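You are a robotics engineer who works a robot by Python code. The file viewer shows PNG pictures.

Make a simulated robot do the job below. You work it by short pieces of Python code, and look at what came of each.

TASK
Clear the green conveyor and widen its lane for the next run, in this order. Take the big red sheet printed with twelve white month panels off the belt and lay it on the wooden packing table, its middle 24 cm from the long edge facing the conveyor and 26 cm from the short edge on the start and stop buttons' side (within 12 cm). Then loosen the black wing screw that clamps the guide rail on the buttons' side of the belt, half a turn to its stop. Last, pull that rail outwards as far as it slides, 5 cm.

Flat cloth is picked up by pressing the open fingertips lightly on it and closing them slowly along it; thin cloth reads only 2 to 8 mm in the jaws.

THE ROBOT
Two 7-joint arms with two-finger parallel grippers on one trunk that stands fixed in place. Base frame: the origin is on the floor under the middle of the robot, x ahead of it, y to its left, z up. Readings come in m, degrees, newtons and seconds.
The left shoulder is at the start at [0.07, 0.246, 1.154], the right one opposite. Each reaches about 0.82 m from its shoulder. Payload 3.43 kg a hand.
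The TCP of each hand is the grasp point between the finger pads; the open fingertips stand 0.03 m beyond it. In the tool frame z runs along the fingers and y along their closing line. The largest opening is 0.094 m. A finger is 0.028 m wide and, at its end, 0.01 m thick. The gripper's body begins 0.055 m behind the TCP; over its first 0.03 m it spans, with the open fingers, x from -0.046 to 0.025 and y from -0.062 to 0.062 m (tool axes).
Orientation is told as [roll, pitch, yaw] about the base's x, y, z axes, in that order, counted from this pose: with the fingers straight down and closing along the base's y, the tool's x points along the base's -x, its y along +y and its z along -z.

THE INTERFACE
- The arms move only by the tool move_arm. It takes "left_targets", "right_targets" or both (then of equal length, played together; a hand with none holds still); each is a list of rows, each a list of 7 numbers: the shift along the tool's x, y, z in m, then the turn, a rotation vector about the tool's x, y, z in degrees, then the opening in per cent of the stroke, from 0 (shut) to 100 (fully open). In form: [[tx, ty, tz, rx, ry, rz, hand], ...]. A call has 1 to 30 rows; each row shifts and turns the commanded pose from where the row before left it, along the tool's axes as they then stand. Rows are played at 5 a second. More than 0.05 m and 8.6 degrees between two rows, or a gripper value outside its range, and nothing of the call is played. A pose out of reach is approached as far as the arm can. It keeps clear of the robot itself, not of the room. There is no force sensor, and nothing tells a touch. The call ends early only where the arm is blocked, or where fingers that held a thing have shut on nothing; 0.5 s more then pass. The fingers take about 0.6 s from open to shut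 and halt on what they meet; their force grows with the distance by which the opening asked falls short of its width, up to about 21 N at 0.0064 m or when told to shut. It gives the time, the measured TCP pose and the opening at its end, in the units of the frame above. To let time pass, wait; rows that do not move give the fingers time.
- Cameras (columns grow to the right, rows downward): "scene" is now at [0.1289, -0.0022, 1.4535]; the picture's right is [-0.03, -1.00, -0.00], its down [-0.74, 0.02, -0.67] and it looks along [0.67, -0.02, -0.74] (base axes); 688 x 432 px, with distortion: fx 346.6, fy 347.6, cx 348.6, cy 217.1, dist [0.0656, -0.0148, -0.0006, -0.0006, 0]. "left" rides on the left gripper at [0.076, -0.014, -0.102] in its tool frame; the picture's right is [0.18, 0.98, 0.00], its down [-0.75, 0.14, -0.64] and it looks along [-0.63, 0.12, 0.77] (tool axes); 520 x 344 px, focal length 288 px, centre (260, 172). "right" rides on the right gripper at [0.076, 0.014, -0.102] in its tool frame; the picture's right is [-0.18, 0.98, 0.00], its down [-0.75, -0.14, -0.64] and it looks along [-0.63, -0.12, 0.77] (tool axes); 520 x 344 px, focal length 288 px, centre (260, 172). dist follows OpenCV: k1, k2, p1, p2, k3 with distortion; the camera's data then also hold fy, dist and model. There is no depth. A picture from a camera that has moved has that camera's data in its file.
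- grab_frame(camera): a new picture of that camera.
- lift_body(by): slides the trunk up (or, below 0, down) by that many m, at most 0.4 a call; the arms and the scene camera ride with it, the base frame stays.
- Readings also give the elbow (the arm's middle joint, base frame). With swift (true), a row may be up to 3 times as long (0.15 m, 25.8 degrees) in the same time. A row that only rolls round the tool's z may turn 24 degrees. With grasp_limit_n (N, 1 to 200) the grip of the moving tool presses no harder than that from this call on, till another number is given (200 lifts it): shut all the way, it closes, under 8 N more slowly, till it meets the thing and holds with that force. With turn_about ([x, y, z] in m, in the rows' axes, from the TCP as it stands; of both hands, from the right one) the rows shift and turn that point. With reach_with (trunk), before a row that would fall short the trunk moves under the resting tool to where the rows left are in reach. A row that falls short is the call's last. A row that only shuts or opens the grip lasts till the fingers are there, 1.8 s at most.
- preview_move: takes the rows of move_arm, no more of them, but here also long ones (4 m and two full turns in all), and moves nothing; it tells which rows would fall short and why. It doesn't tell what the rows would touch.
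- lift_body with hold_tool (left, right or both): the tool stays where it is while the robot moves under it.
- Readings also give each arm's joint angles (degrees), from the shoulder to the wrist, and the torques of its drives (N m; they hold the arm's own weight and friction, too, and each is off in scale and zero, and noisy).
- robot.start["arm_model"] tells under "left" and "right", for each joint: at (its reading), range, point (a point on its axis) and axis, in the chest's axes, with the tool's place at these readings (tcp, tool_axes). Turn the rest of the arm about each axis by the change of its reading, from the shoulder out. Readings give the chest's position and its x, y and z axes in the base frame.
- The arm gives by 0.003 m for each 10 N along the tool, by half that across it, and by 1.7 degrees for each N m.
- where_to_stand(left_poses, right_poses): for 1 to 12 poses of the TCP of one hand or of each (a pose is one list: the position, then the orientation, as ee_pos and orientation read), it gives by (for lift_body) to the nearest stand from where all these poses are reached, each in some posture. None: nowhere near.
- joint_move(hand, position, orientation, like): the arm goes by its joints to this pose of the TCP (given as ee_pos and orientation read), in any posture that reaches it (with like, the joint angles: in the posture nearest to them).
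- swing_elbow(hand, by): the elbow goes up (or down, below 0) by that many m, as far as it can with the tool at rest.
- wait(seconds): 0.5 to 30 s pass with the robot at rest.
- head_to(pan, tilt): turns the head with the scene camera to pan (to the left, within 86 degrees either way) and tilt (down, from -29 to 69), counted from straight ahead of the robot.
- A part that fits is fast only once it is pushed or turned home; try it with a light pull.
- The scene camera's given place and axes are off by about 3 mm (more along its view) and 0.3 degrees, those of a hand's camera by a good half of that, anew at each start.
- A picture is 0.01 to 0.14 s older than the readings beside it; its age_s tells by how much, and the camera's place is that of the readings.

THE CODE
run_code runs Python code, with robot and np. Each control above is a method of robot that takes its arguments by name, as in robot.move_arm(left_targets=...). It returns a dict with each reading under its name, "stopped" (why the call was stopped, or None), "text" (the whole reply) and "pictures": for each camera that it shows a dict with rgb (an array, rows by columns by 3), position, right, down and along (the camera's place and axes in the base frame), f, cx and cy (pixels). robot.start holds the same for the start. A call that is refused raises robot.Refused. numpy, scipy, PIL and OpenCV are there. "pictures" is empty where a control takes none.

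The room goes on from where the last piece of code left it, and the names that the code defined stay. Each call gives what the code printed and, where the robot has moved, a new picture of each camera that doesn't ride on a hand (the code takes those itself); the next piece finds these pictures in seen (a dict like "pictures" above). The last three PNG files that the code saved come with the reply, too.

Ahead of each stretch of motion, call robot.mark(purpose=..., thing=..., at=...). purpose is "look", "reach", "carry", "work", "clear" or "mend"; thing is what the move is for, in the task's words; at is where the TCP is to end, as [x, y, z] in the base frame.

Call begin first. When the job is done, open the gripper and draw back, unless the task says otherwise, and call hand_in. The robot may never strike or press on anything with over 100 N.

Request:
begin()

```text
The code runs in /workdir/runs/start0.
time: 0.0
left_ee_pos: [0.4155, 0.0858, 1.1853]
left_orientation: [-0.1, 0.0, -0.1]
left_grip_width: 0.0939
left_joint angles: [169.6, 10.0, 34.5, 102.2, 11.8, -89.5, 63.4]
left_joint torques: [11.22, 2.32, 1.69, -5.12, -0.07, -0.02, 0.02]
left_elbow: [0.1457, 0.2778, 1.4314]
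right_ee_pos: [0.5129, -0.2859, 1.1428]
right_orientation: [0.0, 0.0, 0.0]
right_grip_width: 0.0943
right_joint angles: [123.8, 53.2, 74.6, 91.4, 65.1, 127.0, 172.4]
right_joint torques: [16.52, -2.99, 7.96, -2.11, 0.04, -0.17, 0.02]
right_elbow: [0.2383, -0.4573, 1.2595]
trunk travel left (down, up): [-0.734, 0.106]
chest position: [0.0001, 0.0004, 1.1542]
chest axes: [[1.0, -0.0004, -0.0001], [0.0004, 1.0, 0.0001], [0.0001, -0.0001, 1.0]]
head pan, tilt: [-1.4, 48.1]
at 0 s; pictures: scene
```

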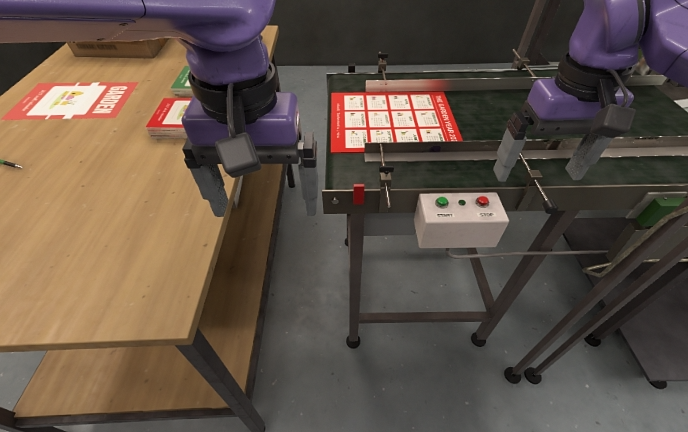

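```python
from PIL import Image
import cv2, json
print(robot.start.keys())
print(json.dumps(robot.start["arm_model"], default=lambda o: np.round(o,4).tolist())[:5000])
def save(p,name,scale=2,crop=None):
    im=Image.fromarray(p['rgb'])
    if crop: im=im.crop(crop)
    im=im.resize((int(im.width*scale),int(im.height*scale)),Image.LANCZOS)
    im.save(name)
s0=robot.grab_frame(camera='scene')['pictures']['scene']
l0=robot.grab_frame(camera='left')['pictures']['left']
r0=robot.grab_frame(camera='right')['pictures']['right']
print({k:v for k,v in s0.items() if k!='rgb'})
print({k:v for k,v in l0.items() if k!='rgb'})
save(s0,'s.png',4,(300,30,620,270)); save(l0,'l.png'); save(r0,'r.png')
```

```text
dict_keys(['stopped', 'text', 'time', 'left_ee_pos', 'left_orientation', 'left_grip_width', 'left_joint angles', 'left_joint torques', 'left_elbow', 'right_ee_pos', 'right_orientation', 'right_grip_width', 'right_joint angles', 'right_joint torques', 'right_elbow', 'trunk travel left (down, up)', 'chest position', 'chest axes', 'head pan, tilt', 'pictures', 'arm_model'])
{"left": {"at": [169.6, 10.02, 34.51, 102.2, 11.8, -89.54, 63.38], "range": [[-66.0, 170.0], [-23.0, 147.0], [-147.0, 147.0], [2.0, 144.0], [-164.0, 164.0], [-164.0, 164.0], [-172.0, 172.0]], "point": [[0.0698, 0.1772, 0.0001], [0.0698, 0.2464, 0.0001], [0.0853, 0.2615, 0.0842], [0.1458, 0.2802, 0.279], [0.2388, 0.2195, 0.2794], [0.4144, 0.0871, 0.2214], [0.4145, 0.0871, 0.1664]], "axis": [[0.0, -1.0, 0.0001], [-0.9836, 0.0, 0.1804], [-0.1776, -0.174, -0.9686], [0.5314, 0.8114, -0.2432], [-0.772, 0.5821, 0.2552], [-0.7748, -0.3874, 0.4995], [-0.001, 0.0003, 1.0]], "slides": [false, false, false, false, false, false, false], "tcp": [0.4146, 0.087, 0.0314], "tool_axes": [[-1.0, 0.0005, -0.001], [0.0005, 1.0, -0.0003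], [0.001, -0.0003, -1.0]]}, "right": {"at": [123.83, 53.23, 74.58, 91.4, 65.08, 126.96, 172.44], "range": [[-66.0, 170.0], [-23.0, 147.0], [-147.0, 147.0], [2.0, 144.0], [-164.0, 164.0], [-164.0, 164.0], [-172.0, 172.0]], "point": [[0.0698, -0.1769, 0.0001], [0.0698, -0.2462, 0.0001], [0.113, -0.3157, 0.0291], [0.2372, -0.461, 0.1029], [0.3357, -0.4205, 0.1344], [0.5124, -0.2848, 0.1801], [0.5125, -0.2849, 0.1251]], "axis": [[0.0, -1.0, 0.0001], [0.5569, -0.0001, -0.8306], [0.4972, -0.801, 0.3334], [-0.36, 0.1592, 0.9193], [0.7771, 0.5964, 0.201], [0.1146, 0.8581, -0.5006], [0.001, -0.0007, -1.0]], "slides": [false, false, false, false, false, false, false], "tcp": [0.5126, -0.2849, -0.0099], "tool_axes": [[-1.0, 0.0002, -0.001], [0.0002, 1.0, -0.0007], [0.001, -0.0007, -1.0]]}}
{'position': array([ 0.1289, -0.0022,  1.4535]), 'right': array([-2.510e-02, -9.997e-01, -1.000e-04]), 'down': array([-0.744 ,  0.0188, -0.6679]), 'along': array([ 0.6677, -0.0167, -0.7442]), 'f': 346.6, 'cx': 348.6, 'cy': 217.1, 'fy': 347.6, 'dist': array([ 0.0656, -0.0148, -0.0006, -0.0006,  0.    ]), 'model': 'radial', 'age_s': 0.029}
{'position': array([0.3389, 0.0728, 1.2881]), 'right': array([-1.822e-01,  9.833e-01, -2.000e-04]), 'down': array([0.7527, 0.1395, 0.6434]), 'along': array([ 0.6328,  0.117 , -0.7655]), 'f': 288.3, 'cx': 260.0, 'cy': 172.0, 'age_s': 0.029}
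at 0 s; pictures: s.png, l.png, r.png
```

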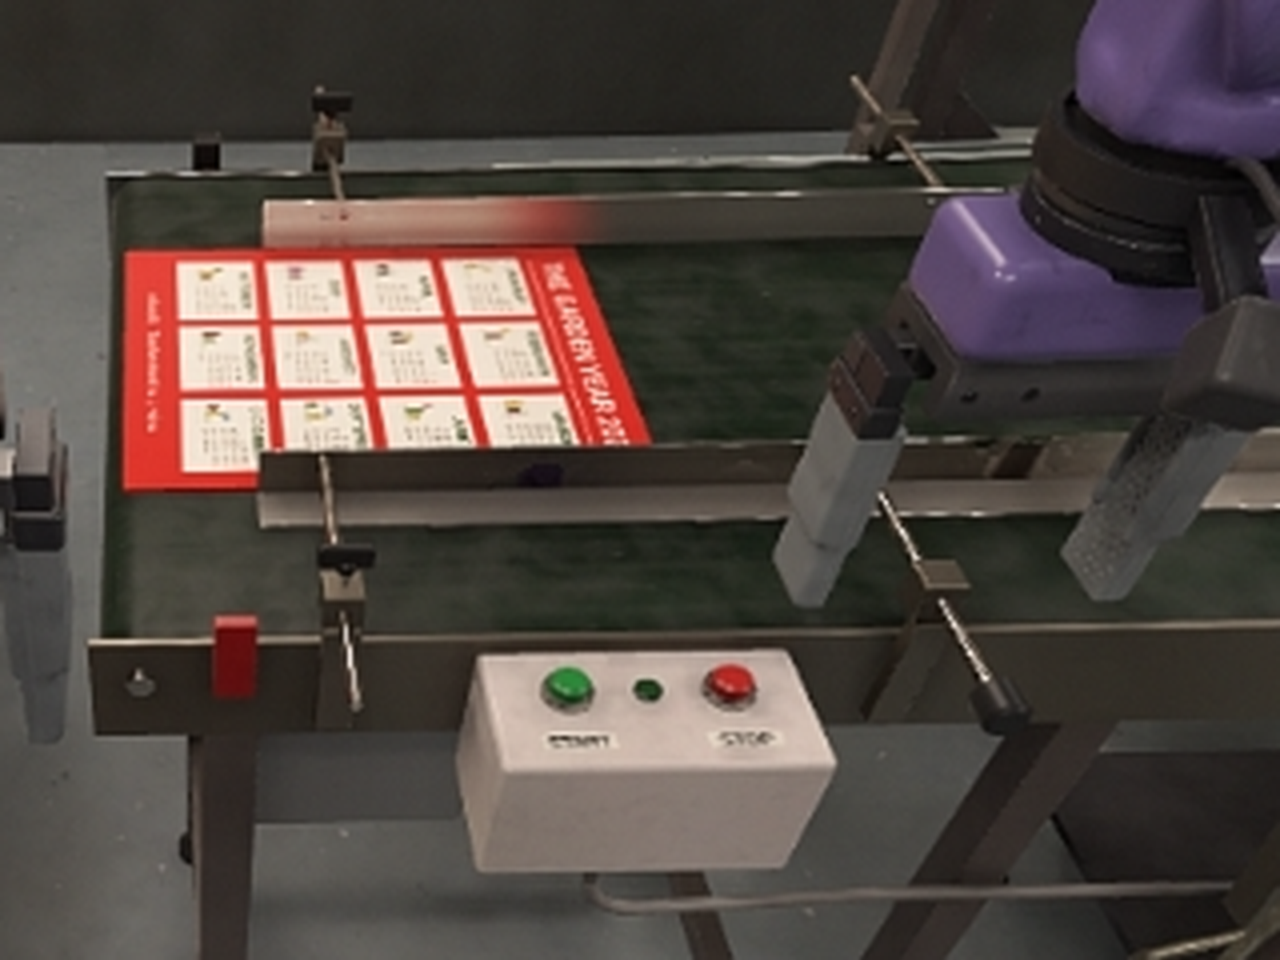

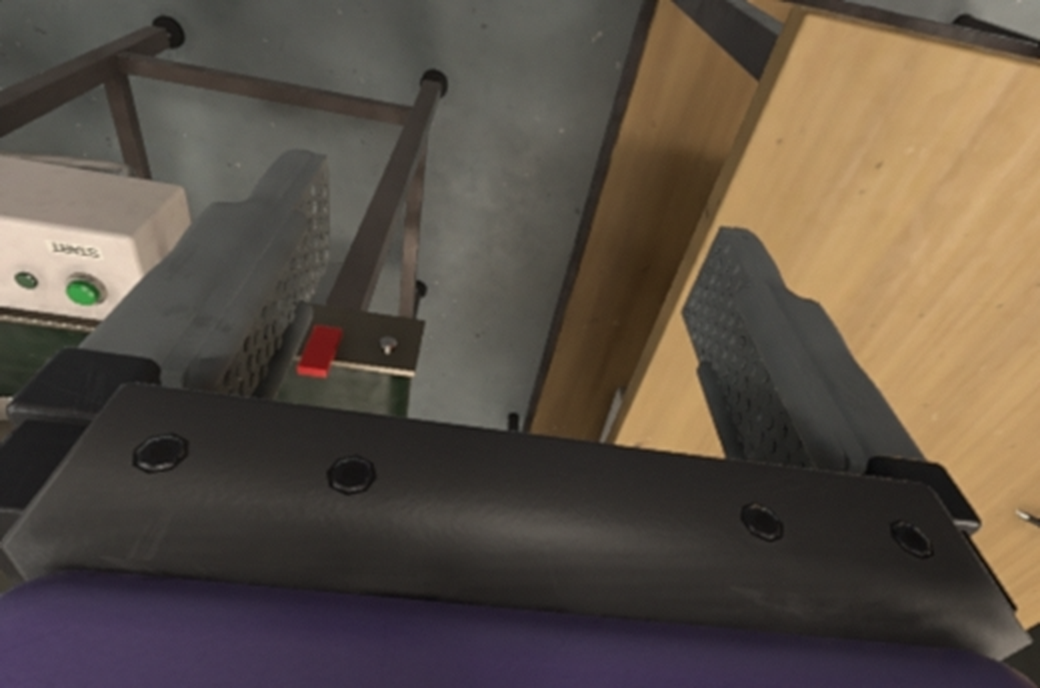

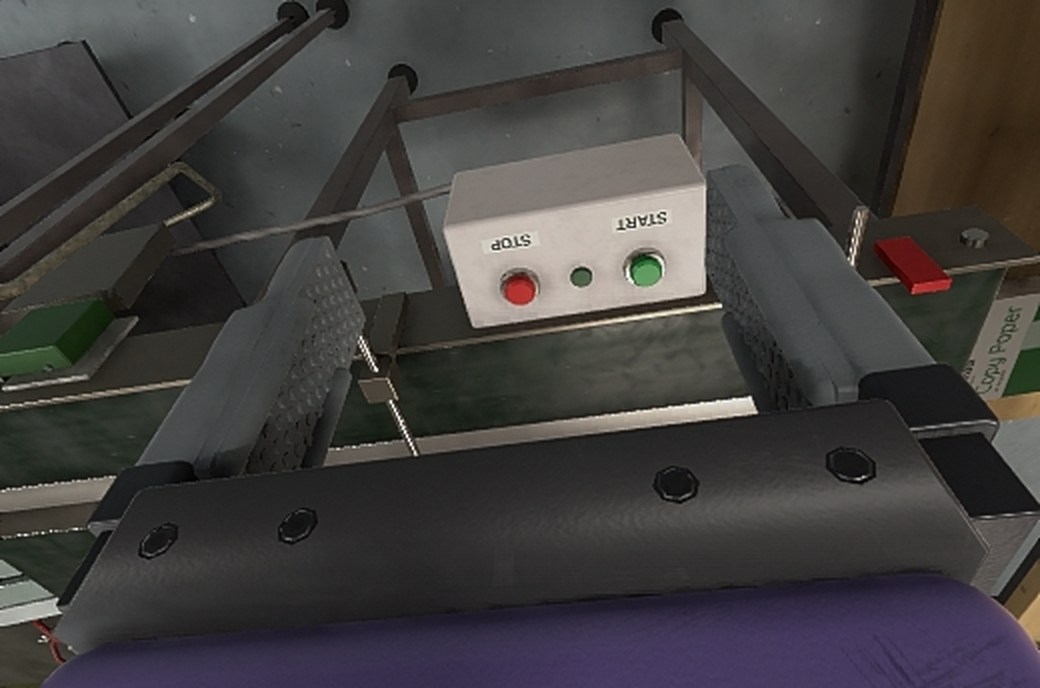

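```python
def ray(p,u,v):
    if 'dist' in p:
        K=np.array([[p['f'],0,p['cx']],[0,p['fy'],p['cy']],[0,0,1]])
        x,y=cv2.undistortPoints(np.array([[[u,v]]],float),K,np.array(p['dist']))[0,0]
    else:
        x,y=(u-p['cx'])/p['f'],(v-p['cy'])/p['f']
    d=np.array(p['along'])+x*np.array(p['right'])+y*np.array(p['down'])
    return np.array(p['position'],float),d/np.linalg.norm(d)
def onz(p,u,v,z):
    o,d=ray(p,u,v); return o+d*(z-o[2])/d[2]
def tri(*obs):
    A=np.zeros((3,3));b=np.zeros(3);R=[]
    for p,u,v in obs:
        o,d=ray(p,u,v);M=np.eye(3)-np.outer(d,d);A+=M;b+=M@o;R.append((o,M))
    X=np.linalg.solve(A,b)
    return X.round(4),[round(float(np.linalg.norm(M@(X-o))),4) for o,M in R]
def proj(p,X):
    d=np.array(X)-p['position'];x=d@p['right']/(d@p['along']);y=d@p['down']/(d@p['along'])
    if 'dist' in p:
        k1,k2,p1,p2,k3=p['dist'];r2=x*x+y*y;f=1+k1*r2+k2*r2*r2
        x,y=x*f+2*p1*x*y+p2*(r2+2*x*x),y*f+p1*(r2+2*y*y)+2*p2*x*y
        return np.array([p['cx']+p['f']*x,p['cy']+p['fy']*y])
    return np.array([p['cx']+p['f']*x,p['cy']+p['f']*y])
S=lambda x,y:(s0,300+x/4-.5,30+y/4-.5)
L=lambda x,y:(l0,x/2-.5,y/2-.5)
R_=lambda x,y:(r0,x/2-.5,y/2-.5)
print('start',tri(S(568,683),R_(647,270),L(83,292)))
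print('stop',tri(S(731,680),R_(519,290)))
print('lamp',tri(S(648,689),R_(581,276),L(26,280)))
print('bolt',tri(S(139,685),R_(977,236),L(388,344)))
print('frame corner top',tri(S(88,641),L(414,374)))
print('frame corner bot',tri(S(96,735),L(424,321),R_(982,206)))
print('refl top',tri(S(235,621),L(312,372),R_(933,287)))
print('block2',tri(S(941,574),R_(377,389)))
print('rod end',tri(S(357,708),R_(860,210)))
print('foot',tri((s0,353,342),R_(668,23),L(433,82)))
print('table corner',tri((s0,190,338),L(805,12)))
save(s0,'s.png',3,(0,0,344,432)); save(s0,'s2.png',8,(320,80,470,220)); save(s0,'s3.png',6,(480,100,688,260))
```

```text
start (array([ 0.666 , -0.2239,  0.9053]), [0.0026, 0.0014, 0.002])
stop (array([ 0.6756, -0.317 ,  0.894 ]), [0.0006, 0.0006])
lamp (array([ 0.6661, -0.2696,  0.8996]), [0.0028, 0.0016, 0.002])
bolt (array([0.7003, 0.0154, 0.8766]), [0.0021, 0.0012, 0.0017])
frame corner top (array([0.6917, 0.0438, 0.9199]), [0.0008, 0.0008])
frame corner bot (array([0.7021, 0.0433, 0.8334]), [0.0024, 0.0017, 0.0024])
refl top (array([ 0.7001, -0.04  ,  0.9263]), [0.0025, 0.0018, 0.0016])
block2 (array([ 0.7255, -0.4393,  0.9252]), [0.0004, 0.0004])
rod end (array([ 0.6325, -0.0988,  0.9255]), [0.0017, 0.0017])
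foot (array([ 0.7175, -0.0394,  0.019 ]), [0.0044, 0.0005, 0.0039])
table corner (array([0.3771, 0.2551, 0.8865]), [0.0015, 0.0015])
at 0 s; pictures: s.png, s2.png, s3.png
```

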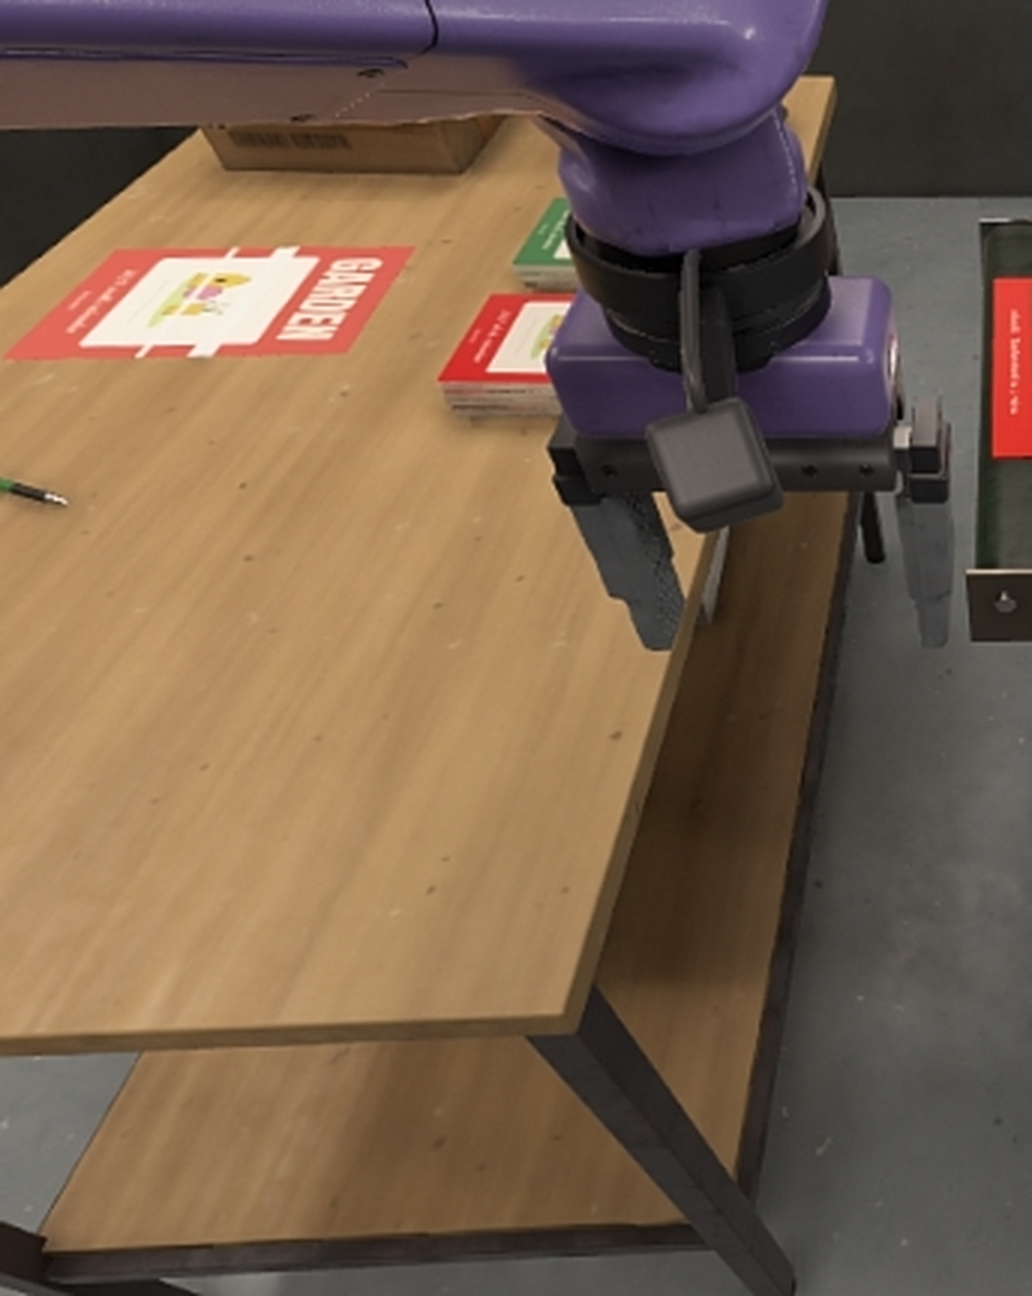

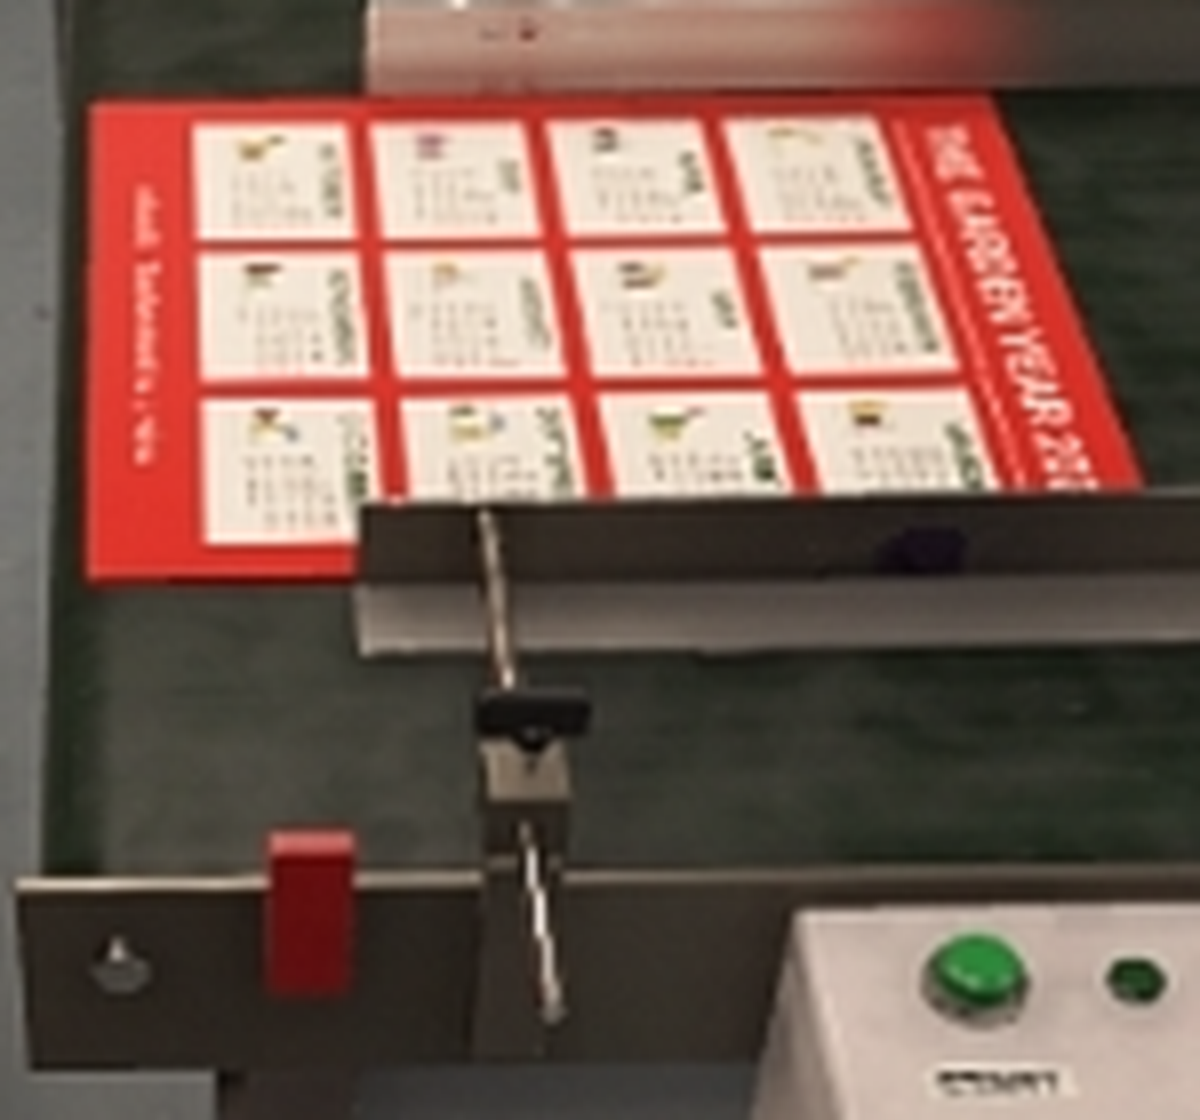

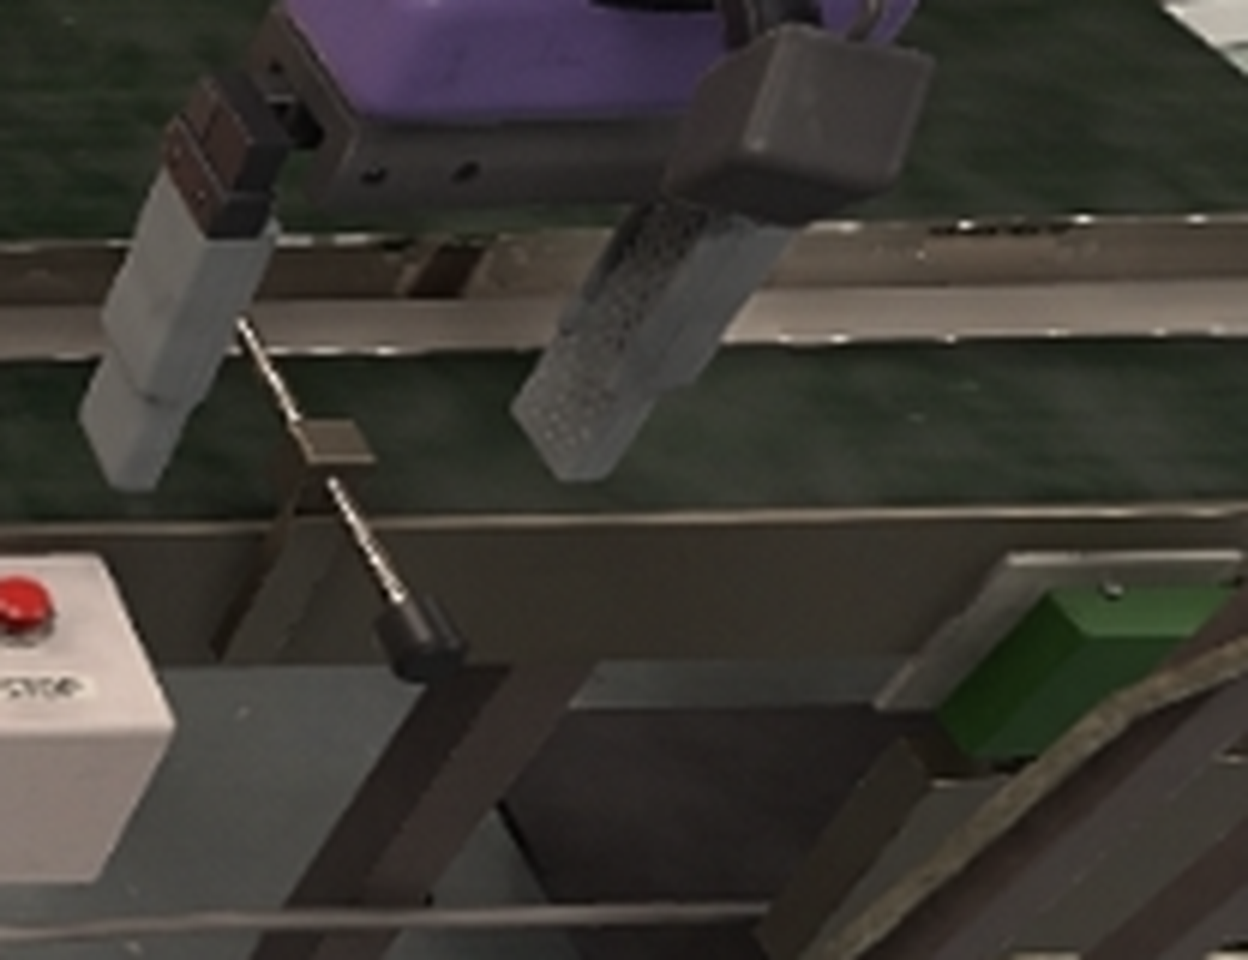

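```python
S2=lambda x,y:(s0,320+x/8-.5,80+y/8-.5)
S3=lambda x,y:(s0,480+x/6-.5,100+y/6-.5)
S1=lambda x,y:(s0,x/3-.5,y/3-.5)
for z in (0.89,0.90,0.91):
    print(z)
    for n,a in dict(fl=S2(90,102),fr=S2(990,95),nl=S2(86,578),r=S2(1143,487),railfoot=S2(362,655),railcorner=S2(358,585),farrail=S2(366,92),beltend=S2(45,860),beltendfar=S2(60,20),frame=S2(18,880),frame2=S3(1240,512),framefar=S(107,177),railfoot2=S3(1240,335),
        tc=S1(565,1017),tnear=S1(0,1040),tfar=S1(833,77),pen=S1(66,501),gardenNL=S1(5,358),gardenNR=S1(349,353),gardenFR=S1(416,246),stackNL=S1(447,412)).items():
        print('  ',n,onz(*a,z).round(3))
for z in (0.93,0.95,0.97):
    print(z,'wing',onz(*S2(476,700),z).round(3),onz(*S2(590,700),z).round(3),'knob',onz(*S3(420,640),z).round(3), 'block',onz(*S2(527,772),z).round(3))
```

```text
0.89
   fl [1.168 0.028 0.89 ]
   fr [ 1.161 -0.329  0.89 ]
   nl [0.865 0.027 0.89 ]
   r [ 0.903 -0.328  0.89 ]
   railfoot [ 0.823 -0.061  0.89 ]
   railcorner [ 0.859 -0.061  0.89 ]
   farrail [ 1.173 -0.082  0.89 ]
   beltend [0.731 0.038 0.89 ]
   beltendfar [1.234 0.041 0.89 ]
   frame [0.723 0.046 0.89 ]
   frame2 [ 0.713 -0.784  0.89 ]
   framefar [1.29  0.045 0.89 ]
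   railfoot2 [ 0.817 -0.851  0.89 ]
   tc [0.375 0.255 0.89 ]
   tnear [0.375 0.542 0.89 ]
   tfar [1.71  0.255 0.89 ]
   pen [0.815 0.761 0.89 ]
   gardenNL [1.018 0.926 0.89 ]
   gardenNR [1.029 0.633 0.89 ]
   gardenFR [1.235 0.646 0.89 ]
   stackNL [0.936 0.513 0.89 ]
0.9
   fl [1.15  0.028 0.9  ]
   fr [ 1.143 -0.323  0.9  ]
   nl [0.852 0.027 0.9  ]
   r [ 0.89  -0.322  0.9  ]
   railfoot [ 0.811 -0.06   0.9  ]
   railcorner [ 0.846 -0.06   0.9  ]
   farrail [ 1.155 -0.08   0.9  ]
   beltend [0.721 0.038 0.9  ]
   beltendfar [1.214 0.041 0.9  ]
   frame [0.712 0.045 0.9  ]
   frame2 [ 0.702 -0.77   0.9  ]
   framefar [1.27  0.044 0.9  ]
   railfoot2 [ 0.804 -0.836  0.9  ]
   tc [0.37  0.251 0.9  ]
   tnear [0.371 0.532 0.9  ]
   tfar [1.682 0.25  0.9  ]
   pen [0.803 0.748 0.9  ]
   gardenNL [1.002 0.91  0.9  ]
   gardenNR [1.013 0.622 0.9  ]
   gardenFR [1.215 0.635 0.9  ]
   stackNL [0.921 0.504 0.9  ]
0.91
   fl [1.131 0.027 0.91 ]
   fr [ 1.125 -0.317  0.91 ]
   nl [0.839 0.026 0.91 ]
   r [ 0.876 -0.316  0.91 ]
   railfoot [ 0.799 -0.059  0.91 ]
   railcorner [ 0.833 -0.059  0.91 ]
   farrail [ 1.136 -0.079  0.91 ]
   beltend [0.71  0.037 0.91 ]
   beltendfar [1.195 0.04  0.91 ]
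   frame [0.702 0.044 0.91 ]
   frame2 [ 0.692 -0.756  0.91 ]
   framefar [1.249 0.043 0.91 ]
   railfoot2 [ 0.792 -0.821  0.91 ]
   tc [0.366 0.246 0.91 ]
   tnear [0.367 0.522 0.91 ]
   tfar [1.654 0.246 0.91 ]
   pen [0.791 0.734 0.91 ]
   gardenNL [0.986 0.893 0.91 ]
   gardenNR [0.997 0.611 0.91 ]
   gardenFR [1.195 0.623 0.91 ]
   stackNL [0.907 0.495 0.91 ]
0.93 wing [ 0.753 -0.089  0.93 ] [ 0.752 -0.122  0.93 ] knob [ 0.618 -0.426  0.93 ] block [ 0.721 -0.1    0.93 ]
0.95 wing [ 0.729 -0.085  0.95 ] [ 0.728 -0.117  0.95 ] knob [ 0.599 -0.41   0.95 ] block [ 0.699 -0.097  0.95 ]
0.97 wing [ 0.705 -0.082  0.97 ] [ 0.704 -0.113  0.97 ] knob [ 0.581 -0.394  0.97 ] block [ 0.676 -0.093  0.97 ]
at 0 s; pictures: none, as the robot has not moved
```

```python
from scipy.spatial.transform import Rotation as Ro, Slerp
R0=np.diag([-1.,1,-1])
def o2R(o): return Ro.from_euler('xyz',o,degrees=True).as_matrix()@R0
def R2o(R): return Ro.from_matrix(R@R0.T).as_euler('xyz',degrees=True)
def Rdir(az,a,roll=0):
    # fingers point at azimuth az, a below horizontal; roll 0: camera (tool +x) on top
    az,a=np.radians([az,a])
    z=np.array([np.cos(a)*np.cos(az),np.cos(a)*np.sin(az),-np.sin(a)])
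    x=np.array([np.sin(a)*np.cos(az),np.sin(a)*np.sin(az),np.cos(a)])
    return np.column_stack([x,np.cross(z,x),z])@Ro.from_euler('z',roll,degrees=True).as_matrix()
AM=robot.start['arm_model']
def fk(h,q,chest=np.array([0,0,1.1542]),pts=False):
    m=AM[h];R=np.eye(3);t=np.zeros(3);P=[]
    for i in range(7):
        a=np.array(m['axis'][i]);a=a/np.linalg.norm(a);p=np.array(m['point'][i])
        P.append(R@p+t+chest)
        Ri=Ro.from_rotvec(a*np.radians(q[i]-m['at'][i])).as_matrix()
        t=t+R@(p-Ri@p);R=R@Ri
    pos=R@np.array(m['tcp'])+t+chest;Rt=R@np.array(m['tool_axes']).T
    return (pos,Rt,P) if pts else (pos,Rt)
shL=np.array([0.07,0.2464])
az=-16.5;u=np.array([np.cos(np.radians(az)),np.sin(np.radians(az))])
for a in (22,):
  for w in (0.58,0.60,0.61,0.62,0.625,0.63,0.64,0.68):
    d=w+0.19*np.cos(np.radians(a));p=[*(shL+u*d),0.925]
    r=robot.where_to_stand(left_poses=[[*map(float,p),*map(float,R2o(Rdir(az,a)))]])
    print(a,w,np.round(p,3),r['text'])
```

```text
22 0.58 [0.795 0.032 0.925] by: -0.1
22 0.6 [0.814 0.026 0.925] by: None
22 0.61 [0.824 0.023 0.925] by: None
22 0.62 [0.833 0.02  0.925] by: None
22 0.625 [0.838 0.019 0.925] by: None
22 0.63 [0.843 0.017 0.925] by: None
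22 0.64 [0.853 0.015 0.925] by: None
22 0.68 [0.891 0.003 0.925] by: None
at 0 s; pictures: scene
```

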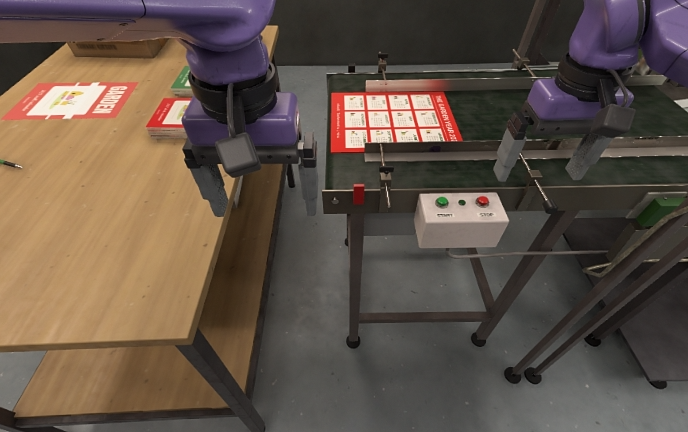

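```python
def avg(cam,n=6):
    ps=[robot.grab_frame(camera=cam)['pictures'][cam] for i in range(n)]
    p=dict(ps[0]);p['rgb']=np.mean([q['rgb'].astype(float) for q in ps],0).round().astype(np.uint8);return p
sa=avg('scene',4)
save(sa,'a.png',14,(318,130,398,215)); save(sa,'b.png',10,(318,45,418,115)); save(sa,'c.png',6,(0,60,200,180))
```

```text
at 0 s; pictures: a.png, b.png, c.png
```

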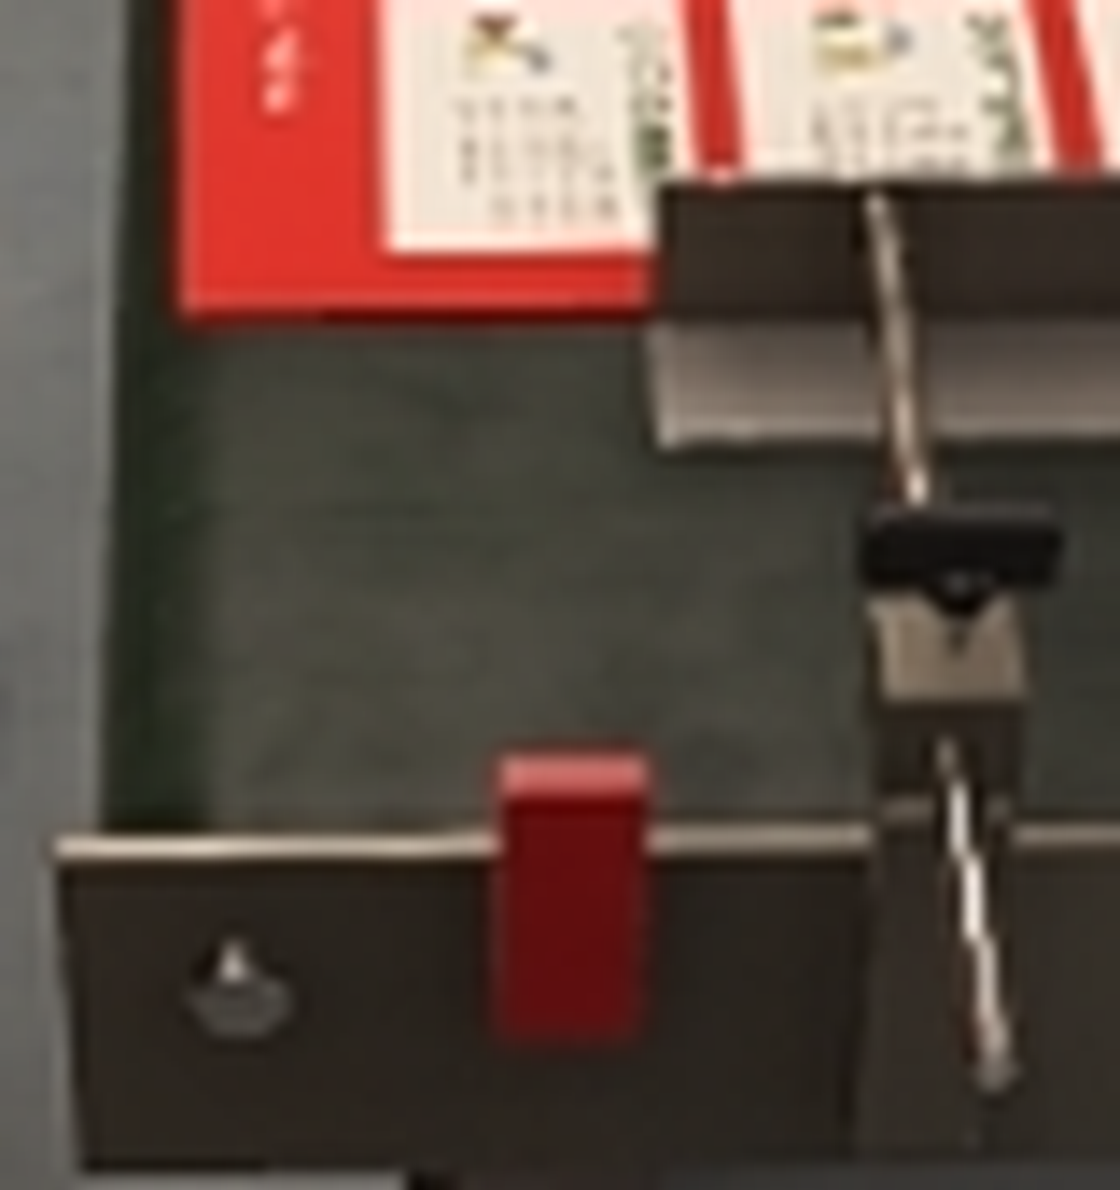

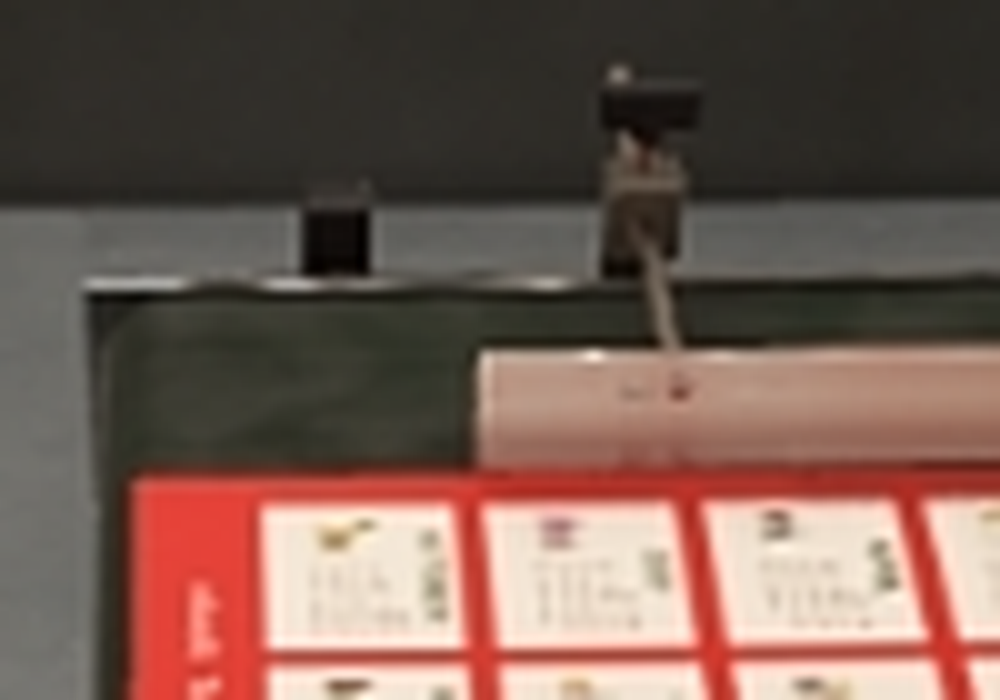

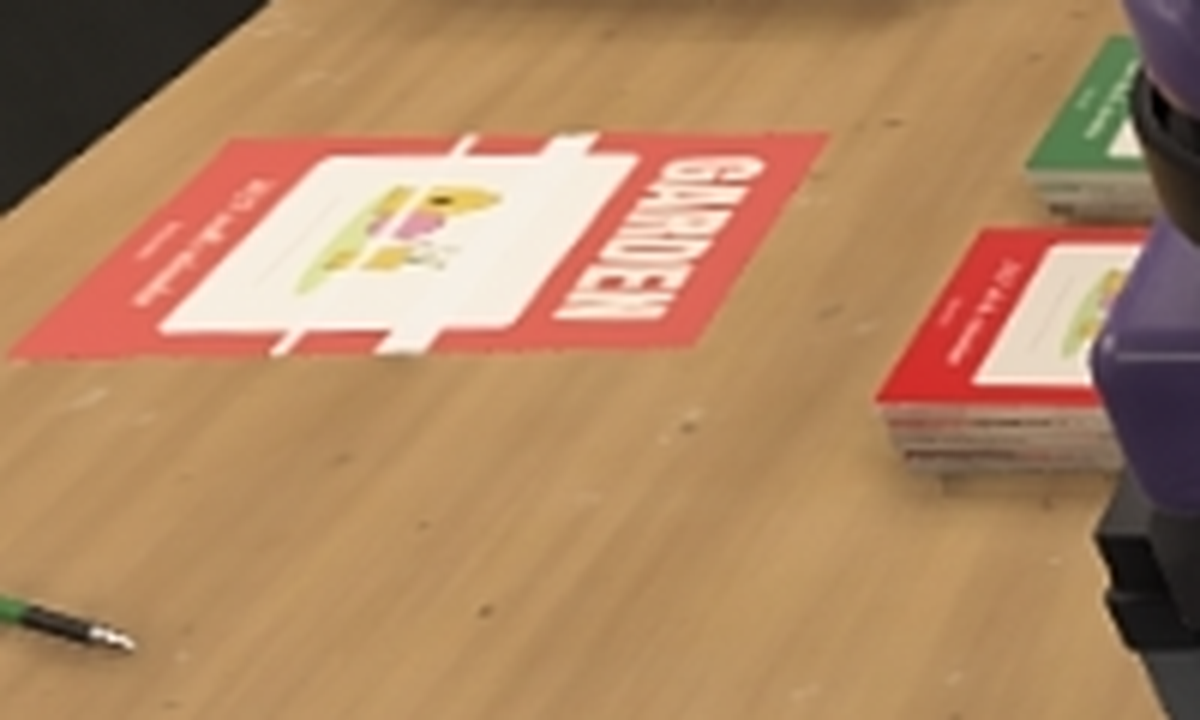

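```python
st=robot.start
def cur(h,r=None):
    r=r or st
    return np.array(r[h+'_ee_pos']),o2R(r[h+'_orientation'])
def row(p0,Ra,p1,Rb,g):
    return [*map(float,Ra.T@(np.array(p1)-p0)),*map(float,Ro.from_matrix(Ra.T@Rb).as_rotvec(degrees=True)),float(g)]
def rows_through(p,R,poses,g=100):
    out=[]
    for p1,R1 in poses:
        out.append(row(p,R,p1,R1,g));p,R=np.array(p1),R1
    return out
pL,RL=cur('left')
a=22
for roll in (180,90,-90,0):
    poses=[]
    for w in (0.5,0.56,0.58,0.59,0.60,0.61,0.615,0.62,0.625,0.63):
        d=w+0.19*np.cos(np.radians(a));poses.append(([*(shL+u*d),1.154-0.19*np.sin(np.radians(a))],Rdir(az,a,roll)))
    r=robot.preview_move(left_targets=rows_through(pL,RL,poses))
    print(roll,r['text']);print(r.keys())
```

```text
180 every row is in reach
dict_keys(['stopped', 'text', 'every row is in reach', 'pictures'])
90 every row is in reach
dict_keys(['stopped', 'text', 'every row is in reach', 'pictures'])
-90 every row is in reach
dict_keys(['stopped', 'text', 'every row is in reach', 'pictures'])
0 every row is in reach
dict_keys(['stopped', 'text', 'every row is in reach', 'pictures'])
at 0 s; pictures: scene
```

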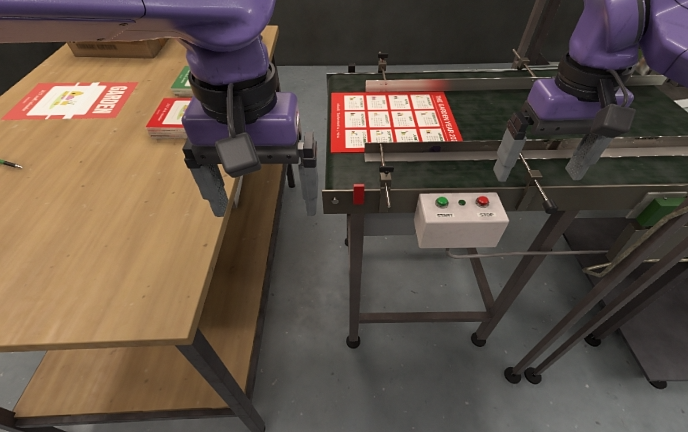

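```python
for w in (0.632,0.635,0.64,0.65,0.68):
    poses=[]
    for ww in (0.5,w):
        d=ww+0.19*np.cos(np.radians(a));poses.append(([*(shL+u*d),1.154-0.19*np.sin(np.radians(a))],Rdir(az,a,0)))
    r=robot.preview_move(left_targets=rows_through(pL,RL,poses))
    print(w,r['text'])
q=np.array(st['left_joint angles'])
for q4 in (2,6,10,11,15,20,30,40):
    q[3]=q4;_,_,P=fk('left',q,pts=True);print(q4,np.linalg.norm(P[5]-P[1]).round(4))
import inspect
print([m for m in dir(robot) if not m.startswith('_')])
```

```text
0.632 left hand would fall short: row 2 (row 2: the arm is stretched; short by 0.006 m and 0.0 degrees; no clear posture reaches the last pose from here; with reach_with the robot looks for a place from which the rows are in reach)
0.635 left hand would fall short: row 2 (row 2: the arm is stretched; short by 0.007 m and 0.0 degrees; no clear posture reaches the last pose from here; with reach_with the robot looks for a place from which the rows are in reach)
0.64 left hand would fall short: row 2 (row 2: the arm is stretched; short by 0.012 m and 0.0 degrees; no clear posture reaches the last pose from here; with reach_with the robot looks for a place from which the rows are in reach)
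0.65 left hand would fall short: row 2 (row 2: the arm is stretched; short by 0.025 m and 0.0 degrees; no clear posture reaches the last pose from here; with reach_with the robot looks for a place from which the rows are in reach)
0.68 left hand would fall short: row 2 (row 2: the arm is stretched; short by 0.052 m and 0.0 degrees; no clear posture reaches the last pose from here; with reach_with the robot looks for a place from which the rows are in reach)
2 0.6249
6 0.6262
10 0.6268
11 0.6268
15 0.6264
20 0.6249
30 0.6182
40 0.6069
['Refused', 'start']
at 0 s; pictures: scene
```

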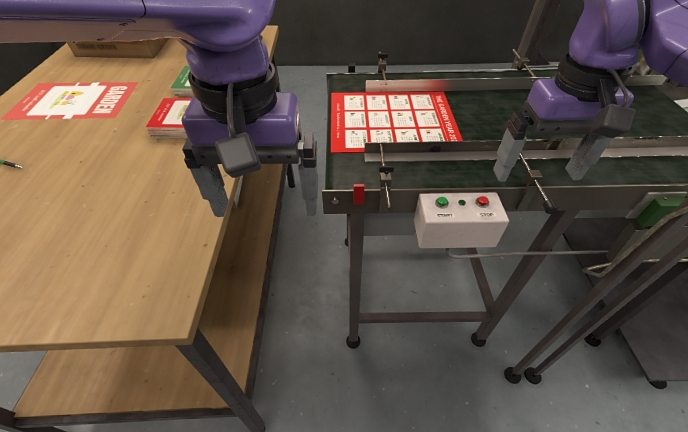

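```python
robot.mark(purpose='reach',thing='big red sheet with twelve white month panels',at=[0.835,0.012,0.93])
st=robot.lift_body(by=-0.155);print(st['text'])
s1=avg('scene',3);l1=avg('left',3);r1=avg('right',3)
print({k:v for k,v in s1.items() if k!='rgb'})
save(s1,'a.png',7,(315,20,495,170));save(l1,'l.png');save(r1,'r.png')
```

```text
time: 2.4
left_ee_pos: [0.4157, 0.0865, 1.0325]
left_orientation: [-0.1, 0.0, 0.0]
left_grip_width: 0.0939
left_joint angles: [169.7, 10.0, 34.6, 102.1, 12.0, -89.8, 63.5]
left_joint torques: [11.16, 2.38, 1.88, -4.94, -0.13, 0.08, -0.01]
left_elbow: [0.1474, 0.2801, 1.2775]
right_ee_pos: [0.5128, -0.2861, 0.9907]
right_orientation: [0.0, -0.1, 0.0]
right_grip_width: 0.0943
right_joint angles: [123.9, 53.3, 74.7, 91.4, 64.9, 127.2, 172.2]
right_joint torques: [15.91, -3.55, 8.06, -2.32, 0.06, -0.28, 0.04]
right_elbow: [0.2363, -0.4607, 1.1005]
trunk travel left (down, up): [-0.579, 0.261]
chest position: [0.0009, -0.0008, 0.9987]
chest axes: [[1.0, 0.0, -0.0001], [0.0, 1.0, 0.0001], [0.0001, -0.0001, 1.0]]
head pan, tilt: [-1.4, 48.1]
{'position': array([ 0.1289, -0.0021,  1.2984]), 'right': array([-2.480e-02, -9.997e-01, -1.000e-04]), 'down': array([-0.7441,  0.0185, -0.6678]), 'along': array([ 0.6676, -0.0165, -0.7443]), 'f': 346.6, 'cx': 348.6, 'cy': 217.1, 'fy': 347.6, 'dist': array([ 0.0656, -0.0148, -0.0006, -0.0006,  0.    ]), 'model': 'radial', 'age_s': 0.034}
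at 2 s; pictures: scene, a.png, l.png, r.png
```

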